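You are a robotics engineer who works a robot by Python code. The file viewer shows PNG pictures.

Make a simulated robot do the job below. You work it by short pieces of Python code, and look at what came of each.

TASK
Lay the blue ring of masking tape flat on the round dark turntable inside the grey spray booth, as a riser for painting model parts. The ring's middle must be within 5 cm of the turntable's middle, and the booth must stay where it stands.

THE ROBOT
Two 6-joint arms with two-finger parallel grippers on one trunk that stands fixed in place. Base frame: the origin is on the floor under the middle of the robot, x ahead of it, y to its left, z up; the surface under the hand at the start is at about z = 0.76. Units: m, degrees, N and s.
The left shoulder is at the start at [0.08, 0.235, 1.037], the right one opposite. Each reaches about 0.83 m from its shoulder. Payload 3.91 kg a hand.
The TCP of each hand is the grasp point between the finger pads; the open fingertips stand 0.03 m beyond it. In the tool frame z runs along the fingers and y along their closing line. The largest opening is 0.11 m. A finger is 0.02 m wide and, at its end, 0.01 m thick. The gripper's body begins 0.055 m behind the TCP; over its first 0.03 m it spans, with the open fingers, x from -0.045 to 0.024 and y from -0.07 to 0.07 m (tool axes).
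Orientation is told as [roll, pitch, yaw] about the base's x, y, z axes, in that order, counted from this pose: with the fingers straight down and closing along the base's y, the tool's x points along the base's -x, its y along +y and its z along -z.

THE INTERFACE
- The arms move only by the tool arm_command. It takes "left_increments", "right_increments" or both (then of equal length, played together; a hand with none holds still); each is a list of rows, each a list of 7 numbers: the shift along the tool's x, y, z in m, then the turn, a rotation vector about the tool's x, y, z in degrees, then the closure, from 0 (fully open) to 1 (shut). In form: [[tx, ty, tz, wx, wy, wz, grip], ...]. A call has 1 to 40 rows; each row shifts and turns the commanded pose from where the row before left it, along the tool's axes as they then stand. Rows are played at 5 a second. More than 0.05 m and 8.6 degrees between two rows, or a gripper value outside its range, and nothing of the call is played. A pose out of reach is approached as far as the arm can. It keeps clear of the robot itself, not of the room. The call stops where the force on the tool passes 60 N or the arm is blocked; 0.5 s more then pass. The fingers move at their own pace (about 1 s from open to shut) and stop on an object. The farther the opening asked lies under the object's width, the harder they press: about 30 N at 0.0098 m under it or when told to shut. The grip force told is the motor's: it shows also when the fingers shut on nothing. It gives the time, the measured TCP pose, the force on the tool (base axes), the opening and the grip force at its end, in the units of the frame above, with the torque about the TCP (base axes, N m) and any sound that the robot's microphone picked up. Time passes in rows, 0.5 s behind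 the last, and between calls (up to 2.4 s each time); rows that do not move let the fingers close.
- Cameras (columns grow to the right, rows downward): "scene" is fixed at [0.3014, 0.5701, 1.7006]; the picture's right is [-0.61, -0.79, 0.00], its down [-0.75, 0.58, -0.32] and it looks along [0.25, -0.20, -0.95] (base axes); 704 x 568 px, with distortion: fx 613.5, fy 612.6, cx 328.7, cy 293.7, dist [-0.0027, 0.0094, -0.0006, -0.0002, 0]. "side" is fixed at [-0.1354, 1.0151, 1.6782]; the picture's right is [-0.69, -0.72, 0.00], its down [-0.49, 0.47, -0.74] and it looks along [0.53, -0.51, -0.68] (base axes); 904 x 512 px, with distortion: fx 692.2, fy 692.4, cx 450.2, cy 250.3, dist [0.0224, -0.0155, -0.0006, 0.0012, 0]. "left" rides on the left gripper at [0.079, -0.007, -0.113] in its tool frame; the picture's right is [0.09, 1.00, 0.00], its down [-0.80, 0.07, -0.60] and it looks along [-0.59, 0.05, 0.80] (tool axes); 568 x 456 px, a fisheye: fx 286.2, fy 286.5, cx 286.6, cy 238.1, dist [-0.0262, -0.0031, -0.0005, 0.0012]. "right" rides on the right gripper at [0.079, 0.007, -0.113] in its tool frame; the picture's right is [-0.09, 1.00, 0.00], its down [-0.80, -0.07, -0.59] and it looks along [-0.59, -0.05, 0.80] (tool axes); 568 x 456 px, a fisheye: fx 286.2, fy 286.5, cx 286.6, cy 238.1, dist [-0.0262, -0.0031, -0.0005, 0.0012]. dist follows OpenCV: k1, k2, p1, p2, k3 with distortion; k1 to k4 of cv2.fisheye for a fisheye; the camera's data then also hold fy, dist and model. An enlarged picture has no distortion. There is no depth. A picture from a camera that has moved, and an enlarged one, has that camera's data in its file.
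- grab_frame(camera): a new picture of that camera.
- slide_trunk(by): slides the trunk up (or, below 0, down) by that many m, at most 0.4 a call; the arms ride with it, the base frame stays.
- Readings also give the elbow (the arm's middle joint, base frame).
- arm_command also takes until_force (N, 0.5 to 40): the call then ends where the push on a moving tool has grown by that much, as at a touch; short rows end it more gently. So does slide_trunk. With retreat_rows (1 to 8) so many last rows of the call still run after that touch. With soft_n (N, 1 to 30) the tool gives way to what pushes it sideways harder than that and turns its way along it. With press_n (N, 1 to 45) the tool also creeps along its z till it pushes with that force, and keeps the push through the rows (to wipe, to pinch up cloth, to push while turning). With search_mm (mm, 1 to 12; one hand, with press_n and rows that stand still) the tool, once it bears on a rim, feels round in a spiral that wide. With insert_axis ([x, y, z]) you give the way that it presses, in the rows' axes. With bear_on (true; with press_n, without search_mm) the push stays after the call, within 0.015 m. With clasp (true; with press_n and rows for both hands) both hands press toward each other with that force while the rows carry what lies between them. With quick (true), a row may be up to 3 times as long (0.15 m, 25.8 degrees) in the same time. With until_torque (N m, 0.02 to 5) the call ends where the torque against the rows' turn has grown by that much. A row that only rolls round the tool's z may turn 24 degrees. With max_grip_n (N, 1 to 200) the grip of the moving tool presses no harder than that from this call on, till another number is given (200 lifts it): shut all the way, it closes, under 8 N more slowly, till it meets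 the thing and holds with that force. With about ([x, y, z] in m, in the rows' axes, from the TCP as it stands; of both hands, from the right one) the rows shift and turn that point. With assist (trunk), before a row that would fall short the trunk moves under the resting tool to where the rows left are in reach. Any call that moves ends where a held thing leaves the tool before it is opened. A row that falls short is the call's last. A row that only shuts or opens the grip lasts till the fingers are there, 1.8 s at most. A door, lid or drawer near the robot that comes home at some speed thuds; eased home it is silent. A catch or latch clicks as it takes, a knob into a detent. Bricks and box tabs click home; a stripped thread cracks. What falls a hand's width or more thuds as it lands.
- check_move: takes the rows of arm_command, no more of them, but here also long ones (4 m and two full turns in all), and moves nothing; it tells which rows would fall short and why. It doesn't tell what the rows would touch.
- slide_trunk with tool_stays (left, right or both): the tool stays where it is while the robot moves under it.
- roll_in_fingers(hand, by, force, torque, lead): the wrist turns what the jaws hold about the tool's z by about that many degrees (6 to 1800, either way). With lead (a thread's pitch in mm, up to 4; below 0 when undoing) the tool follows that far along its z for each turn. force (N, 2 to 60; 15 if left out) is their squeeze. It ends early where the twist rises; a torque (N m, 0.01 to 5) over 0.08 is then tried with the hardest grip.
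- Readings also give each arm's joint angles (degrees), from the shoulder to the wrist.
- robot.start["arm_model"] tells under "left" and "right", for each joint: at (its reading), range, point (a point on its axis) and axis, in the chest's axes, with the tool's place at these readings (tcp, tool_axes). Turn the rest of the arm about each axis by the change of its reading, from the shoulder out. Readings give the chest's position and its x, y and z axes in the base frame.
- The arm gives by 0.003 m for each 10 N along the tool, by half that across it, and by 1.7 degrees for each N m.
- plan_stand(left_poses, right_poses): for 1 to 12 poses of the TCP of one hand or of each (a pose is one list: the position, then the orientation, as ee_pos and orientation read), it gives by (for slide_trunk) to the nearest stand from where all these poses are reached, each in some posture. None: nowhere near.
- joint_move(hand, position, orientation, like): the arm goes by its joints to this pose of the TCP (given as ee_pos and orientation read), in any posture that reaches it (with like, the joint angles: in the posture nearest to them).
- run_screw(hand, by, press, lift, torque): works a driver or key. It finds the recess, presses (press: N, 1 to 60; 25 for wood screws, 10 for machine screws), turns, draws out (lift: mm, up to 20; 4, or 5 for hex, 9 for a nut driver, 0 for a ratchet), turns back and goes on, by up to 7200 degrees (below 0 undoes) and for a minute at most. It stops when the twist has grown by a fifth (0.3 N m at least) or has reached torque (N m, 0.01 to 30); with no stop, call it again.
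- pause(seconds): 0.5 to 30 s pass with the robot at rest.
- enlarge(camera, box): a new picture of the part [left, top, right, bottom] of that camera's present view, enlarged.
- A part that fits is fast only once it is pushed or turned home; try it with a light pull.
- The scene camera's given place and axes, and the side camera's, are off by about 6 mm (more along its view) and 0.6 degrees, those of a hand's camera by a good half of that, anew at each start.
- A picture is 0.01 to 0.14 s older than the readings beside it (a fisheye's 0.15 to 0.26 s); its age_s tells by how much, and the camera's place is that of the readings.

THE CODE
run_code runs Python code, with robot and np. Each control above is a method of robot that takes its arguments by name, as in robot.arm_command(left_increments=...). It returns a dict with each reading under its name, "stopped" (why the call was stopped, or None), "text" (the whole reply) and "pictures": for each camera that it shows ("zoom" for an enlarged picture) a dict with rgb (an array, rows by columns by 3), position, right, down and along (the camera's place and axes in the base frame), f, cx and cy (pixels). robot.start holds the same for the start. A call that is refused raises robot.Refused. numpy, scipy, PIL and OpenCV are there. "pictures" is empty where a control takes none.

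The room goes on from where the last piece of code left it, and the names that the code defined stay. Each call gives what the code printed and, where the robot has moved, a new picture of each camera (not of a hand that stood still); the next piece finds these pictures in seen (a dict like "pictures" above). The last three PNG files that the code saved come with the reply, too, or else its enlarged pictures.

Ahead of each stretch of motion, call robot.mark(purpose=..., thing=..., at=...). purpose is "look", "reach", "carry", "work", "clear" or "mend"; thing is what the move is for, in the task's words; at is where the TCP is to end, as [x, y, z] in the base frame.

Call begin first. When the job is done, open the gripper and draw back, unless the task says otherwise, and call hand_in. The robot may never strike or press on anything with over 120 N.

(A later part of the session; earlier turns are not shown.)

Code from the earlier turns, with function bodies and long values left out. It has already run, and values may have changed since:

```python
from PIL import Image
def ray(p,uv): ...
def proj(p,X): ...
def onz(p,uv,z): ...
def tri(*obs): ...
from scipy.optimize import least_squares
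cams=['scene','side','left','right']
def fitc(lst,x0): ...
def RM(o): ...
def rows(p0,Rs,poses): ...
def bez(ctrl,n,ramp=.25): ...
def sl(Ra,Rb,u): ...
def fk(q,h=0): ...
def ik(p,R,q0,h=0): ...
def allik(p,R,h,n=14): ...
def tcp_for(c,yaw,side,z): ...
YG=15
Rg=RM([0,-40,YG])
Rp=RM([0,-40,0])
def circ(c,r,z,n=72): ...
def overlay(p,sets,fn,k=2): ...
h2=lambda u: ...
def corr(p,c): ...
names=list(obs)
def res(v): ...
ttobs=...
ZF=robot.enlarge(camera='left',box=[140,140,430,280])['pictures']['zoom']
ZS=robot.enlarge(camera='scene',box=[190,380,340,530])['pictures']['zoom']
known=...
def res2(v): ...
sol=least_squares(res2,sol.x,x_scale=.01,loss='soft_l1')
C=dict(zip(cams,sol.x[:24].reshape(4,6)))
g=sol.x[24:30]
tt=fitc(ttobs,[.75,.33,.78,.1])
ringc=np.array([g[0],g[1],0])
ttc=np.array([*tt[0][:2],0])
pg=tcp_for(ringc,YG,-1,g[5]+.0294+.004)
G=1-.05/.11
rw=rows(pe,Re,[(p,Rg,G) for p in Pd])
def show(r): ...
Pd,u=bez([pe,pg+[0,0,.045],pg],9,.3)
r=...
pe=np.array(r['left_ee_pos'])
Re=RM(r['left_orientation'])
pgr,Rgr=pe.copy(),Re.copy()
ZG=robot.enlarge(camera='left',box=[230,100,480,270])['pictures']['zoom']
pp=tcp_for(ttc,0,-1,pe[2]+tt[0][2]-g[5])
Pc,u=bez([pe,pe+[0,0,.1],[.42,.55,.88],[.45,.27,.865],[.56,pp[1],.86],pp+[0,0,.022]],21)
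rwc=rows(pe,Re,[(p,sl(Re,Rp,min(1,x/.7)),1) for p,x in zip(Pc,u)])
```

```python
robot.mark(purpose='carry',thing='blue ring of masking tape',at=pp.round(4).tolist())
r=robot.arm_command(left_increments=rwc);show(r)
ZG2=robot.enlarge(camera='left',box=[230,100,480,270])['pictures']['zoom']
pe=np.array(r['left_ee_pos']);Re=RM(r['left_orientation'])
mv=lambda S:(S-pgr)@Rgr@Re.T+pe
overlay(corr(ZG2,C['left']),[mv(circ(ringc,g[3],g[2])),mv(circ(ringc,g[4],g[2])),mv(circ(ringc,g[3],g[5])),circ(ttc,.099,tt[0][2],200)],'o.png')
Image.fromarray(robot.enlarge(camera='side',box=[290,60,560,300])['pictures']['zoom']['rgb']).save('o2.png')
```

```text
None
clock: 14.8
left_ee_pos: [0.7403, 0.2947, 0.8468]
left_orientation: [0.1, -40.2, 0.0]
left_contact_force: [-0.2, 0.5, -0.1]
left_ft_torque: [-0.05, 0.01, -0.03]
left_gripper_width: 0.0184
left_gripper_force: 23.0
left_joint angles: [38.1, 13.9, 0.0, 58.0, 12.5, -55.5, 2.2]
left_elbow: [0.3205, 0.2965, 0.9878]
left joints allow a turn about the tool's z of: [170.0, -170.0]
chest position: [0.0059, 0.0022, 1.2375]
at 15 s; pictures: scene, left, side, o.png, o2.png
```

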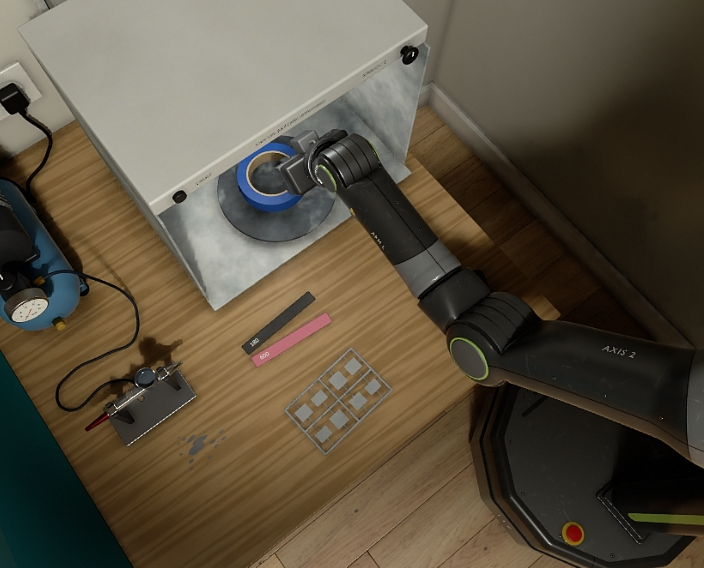

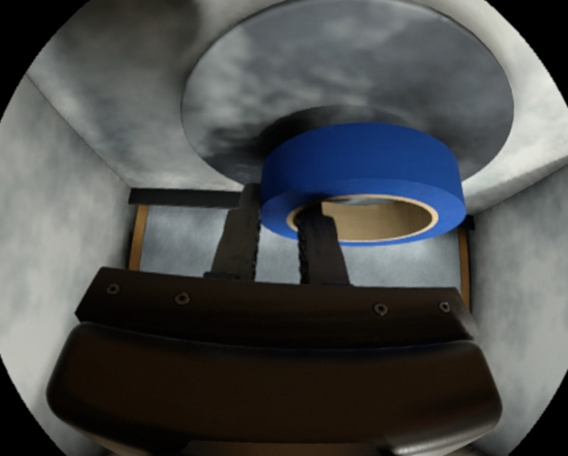

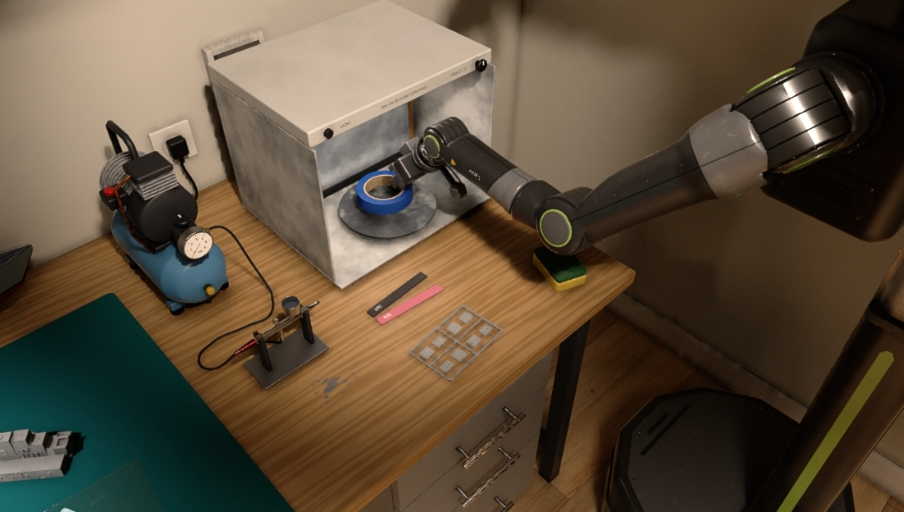

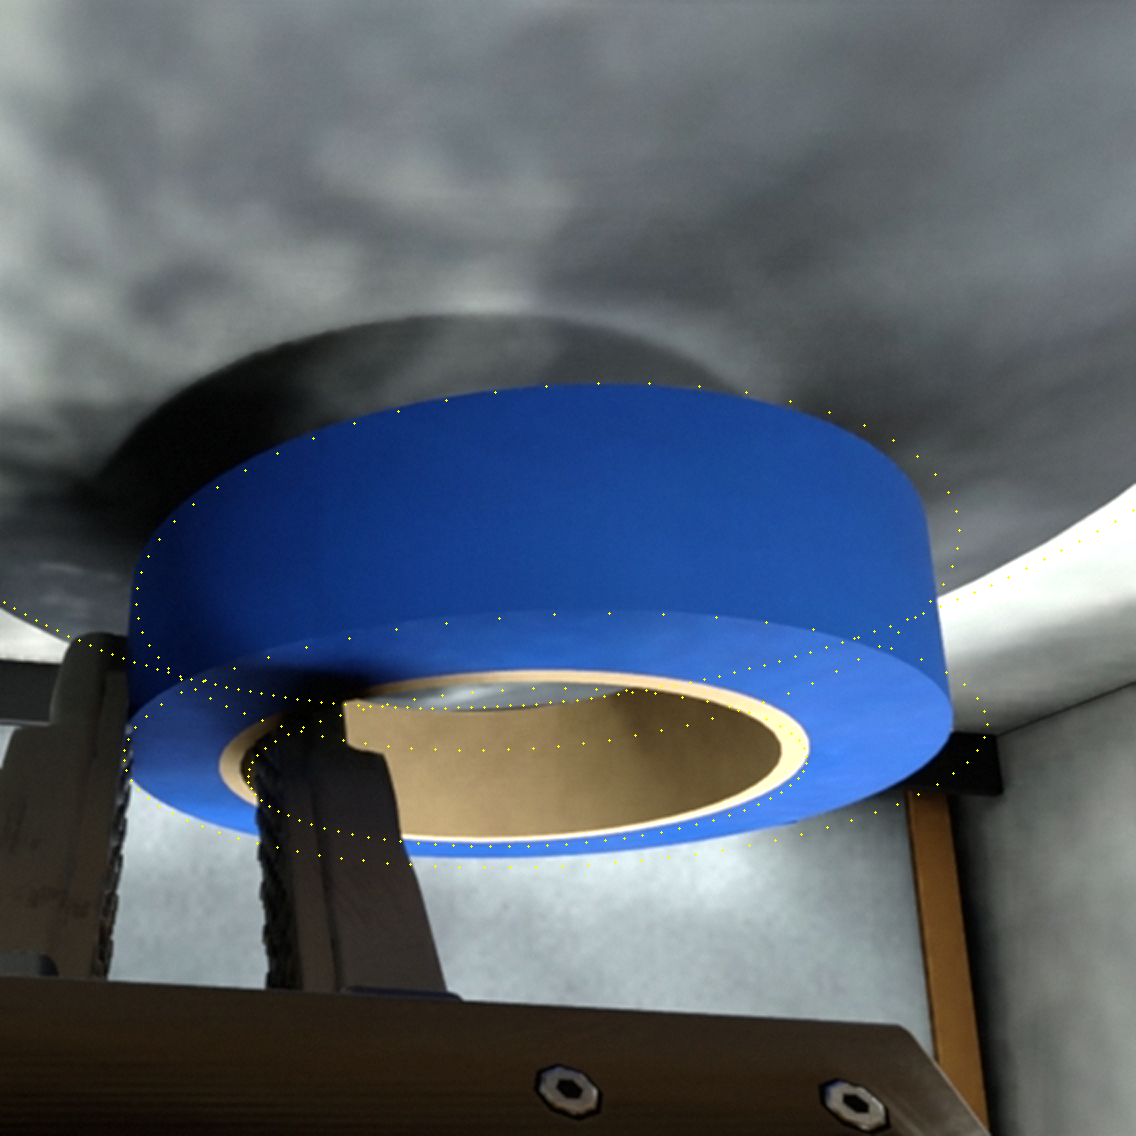

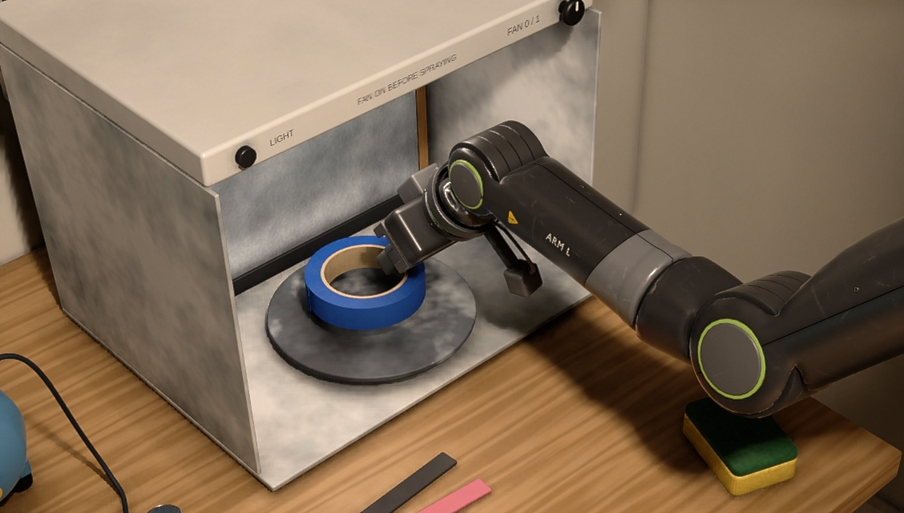

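```python
dz=[.004,.005,.005,.004,.003]+[.0015]*8
r=robot.arm_command(left_increments=[[*map(float,Rp.T@np.array([0,0,-d])),0,0,0,1] for d in dz],until_force=2.5);show(r)
Image.fromarray(robot.enlarge(camera='left',box=[230,100,480,270])['pictures']['zoom']['rgb']).save('o.png')
Image.fromarray(robot.enlarge(camera='side',box=[320,150,470,250])['pictures']['zoom']['rgb']).save('o2.png')
```

```text
stopped in row 8 (left hand): the force on the tool changed by as much as was asked; the commanded pose now lies on the row's line, as far along as the tool got
clock: 17.0
left_ee_pos: [0.7424, 0.295, 0.8243]
left_orientation: [0.2, -40.0, 0.0]
left_contact_force: [-0.2, 0.7, -0.9]
left_ft_torque: [-0.05, 0.04, 0.03]
left_gripper_width: 0.0184
left_gripper_force: 22.7
left_joint angles: [38.4, 13.3, 0.0, 53.2, 12.4, -51.1, 1.4]
left_elbow: [0.3216, 0.292, 0.9868]
left joints allow a turn about the tool's z of: [170.0, -170.0]
chest position: [0.0059, 0.0022, 1.2374]
stopped in row 8 (left hand): the force on the tool changed by as much as was asked; the commanded pose now lies on the row's line, as far along as the tool got
at 17 s; pictures: scene, left, side, o.png, o2.png
```

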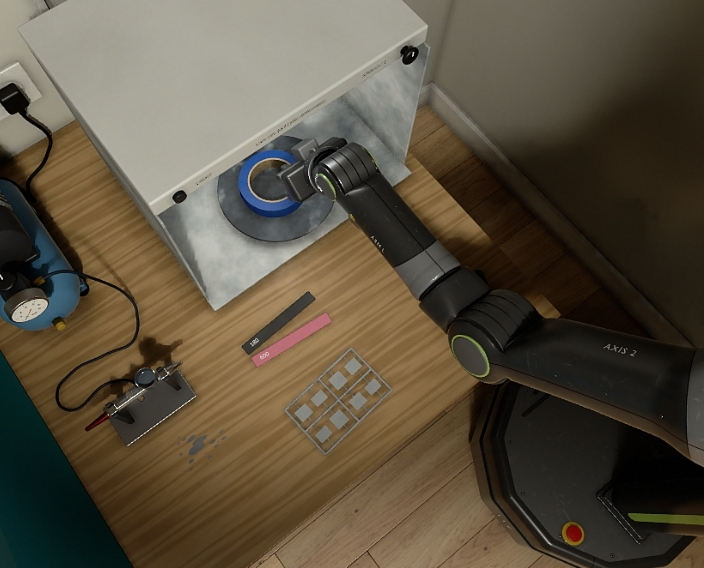

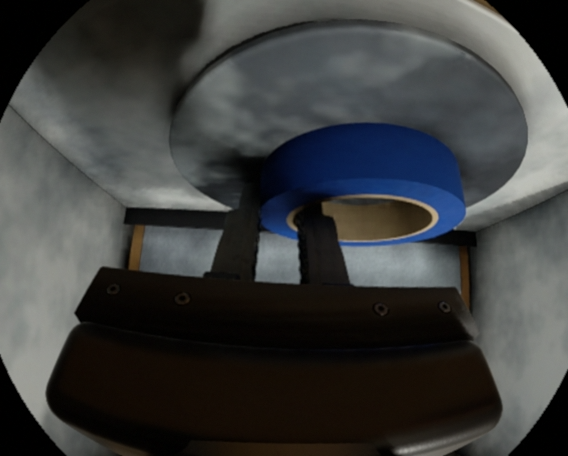

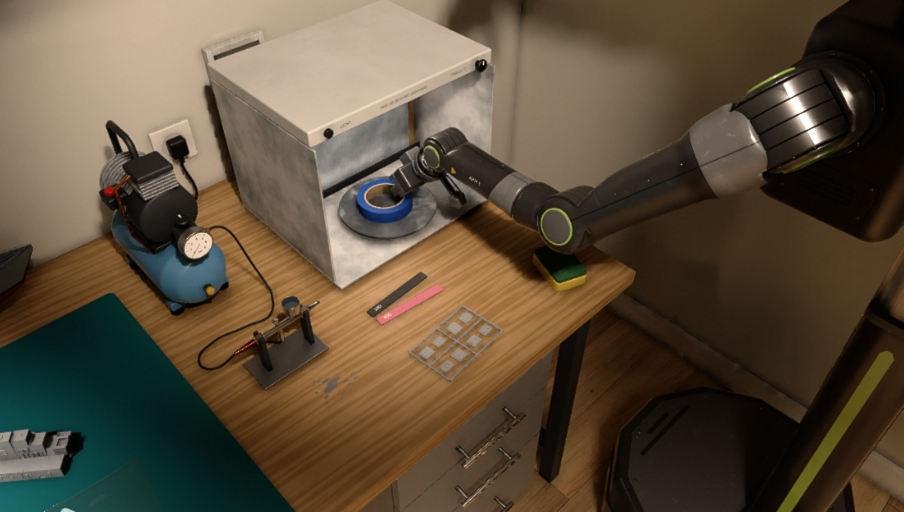

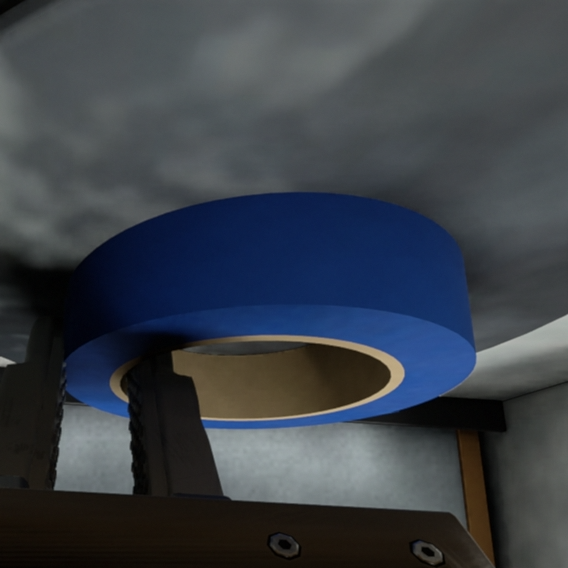

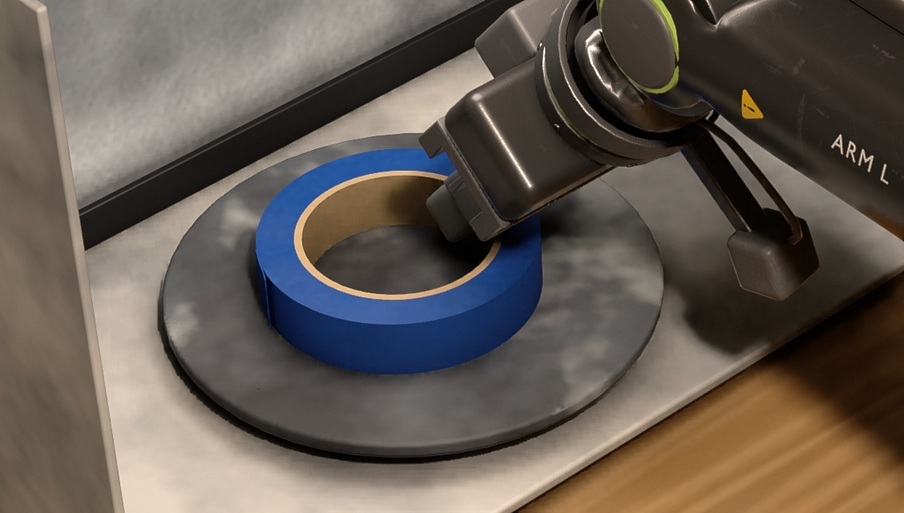

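```python
pe=np.array(r['left_ee_pos']);end=np.array([.54,.30,.90])
Pr,u=bez([pe,pe+[0,0,.05],pe+[-.05,0,.055],end],13,.35)
print((Pr-pe).round(3))
rw=[[0,0,0,0,0,0,G]]+rows(pe,Rp,[(p,Rp,G if p[2]-pe[2]<.04 else 0) for p in Pr])
ck=robot.check_move(left_increments=rw)['text'];print(ck)
if ck.startswith('every row'):
    robot.mark(purpose='clear',thing='blue ring of masking tape',at=end.tolist())
    r=robot.arm_command(left_increments=rw);show(r)
    E1=robot.enlarge(camera='scene',box=[130,10,450,320])['pictures']['zoom']
    E2=robot.enlarge(camera='side',box=[300,130,500,300])['pictures']['zoom']
    Image.fromarray(E1['rgb']).save('o.png');Image.fromarray(E2['rgb']).save('o2.png')
```

```text
[[-0.     0.     0.003]
 [-0.001  0.     0.012]
 [-0.007  0.     0.026]
 [-0.022  0.     0.04 ]
 [-0.047  0.001  0.05 ]
 [-0.074  0.001  0.056]
 [-0.101  0.002  0.061]
 [-0.128  0.003  0.065]
 [-0.155  0.003  0.069]
 [-0.176  0.004  0.072]
 [-0.19   0.005  0.074]
 [-0.199  0.005  0.075]
 [-0.202  0.005  0.076]]
every row is in reach
None
clock: 21.1
left_ee_pos: [0.5378, 0.2997, 0.8987]
left_orientation: [-0.1, -40.0, 0.1]
left_contact_force: [0.5, 0.1, 0.3]
left_ft_torque: [0.0, 0.0, 0.04]
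left_gripper_width: 0.1097
left_gripper_force: 0.1
left_joint angles: [9.1, 17.3, 0.0, 114.1, 13.4, -82.0, 9.2]
left_elbow: [0.1573, 0.3382, 0.912]
left joints allow a turn about the tool's z of: [180.0, -160.0]
chest position: [0.005, 0.0019, 1.2367]
at 21 s; pictures: scene, left, side, o.png, o2.png
```

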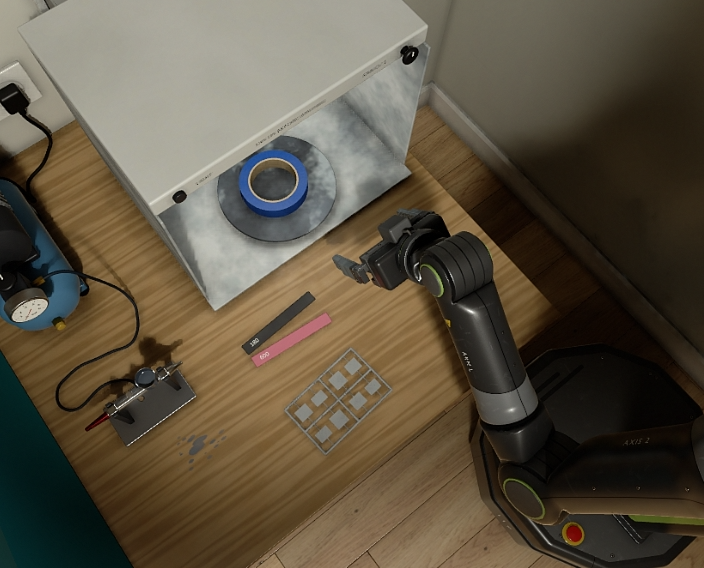

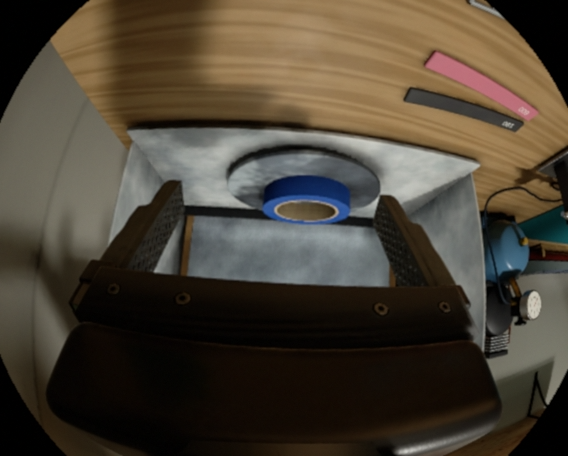

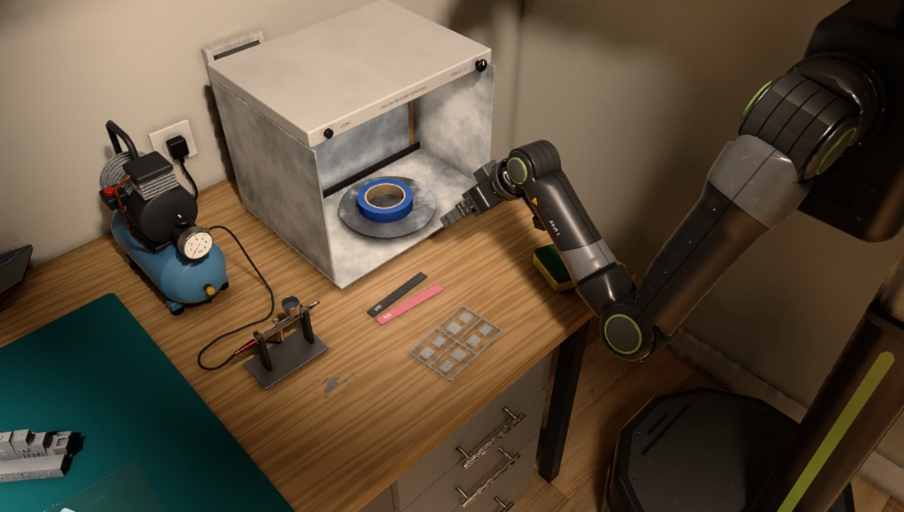

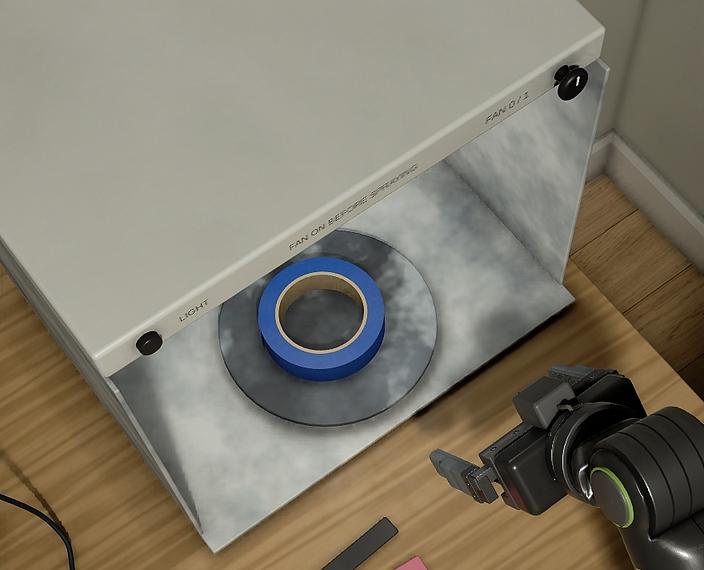

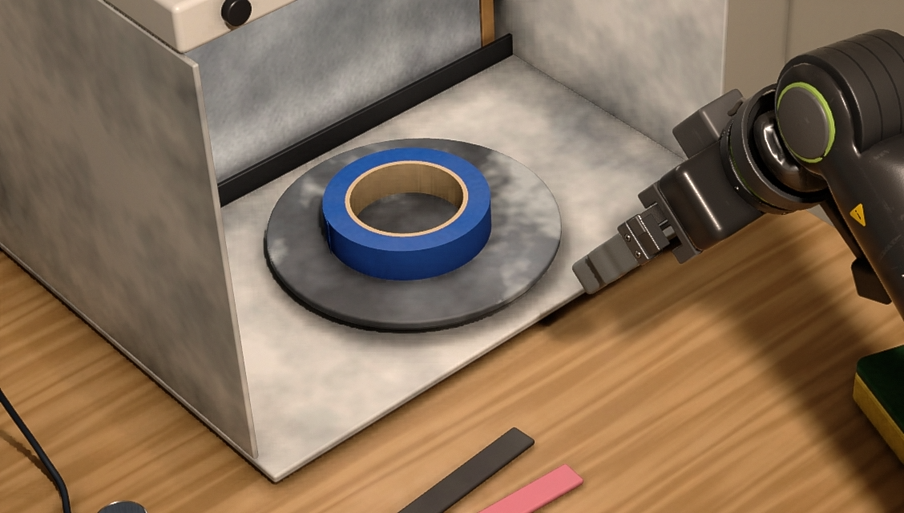

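```python
X,e=tri((corr(E1,C['scene']),(321,312.5)),(corr(E2,C['side']),(406.5,198)))
print(X,e,'offset',np.linalg.norm(X[:2]-ttc[:2]),'top over turntable',X[2]-tt[0][2])
```

```text
[0.7497 0.3433 0.8148] [np.float64(0.0005), np.float64(0.0005)] offset 0.005000999900019999 top over turntable 0.026000000000000023
at 21 s; pictures: none, as the robot has not moved
```

Request:
hand_in()

```text
Handed in.
```

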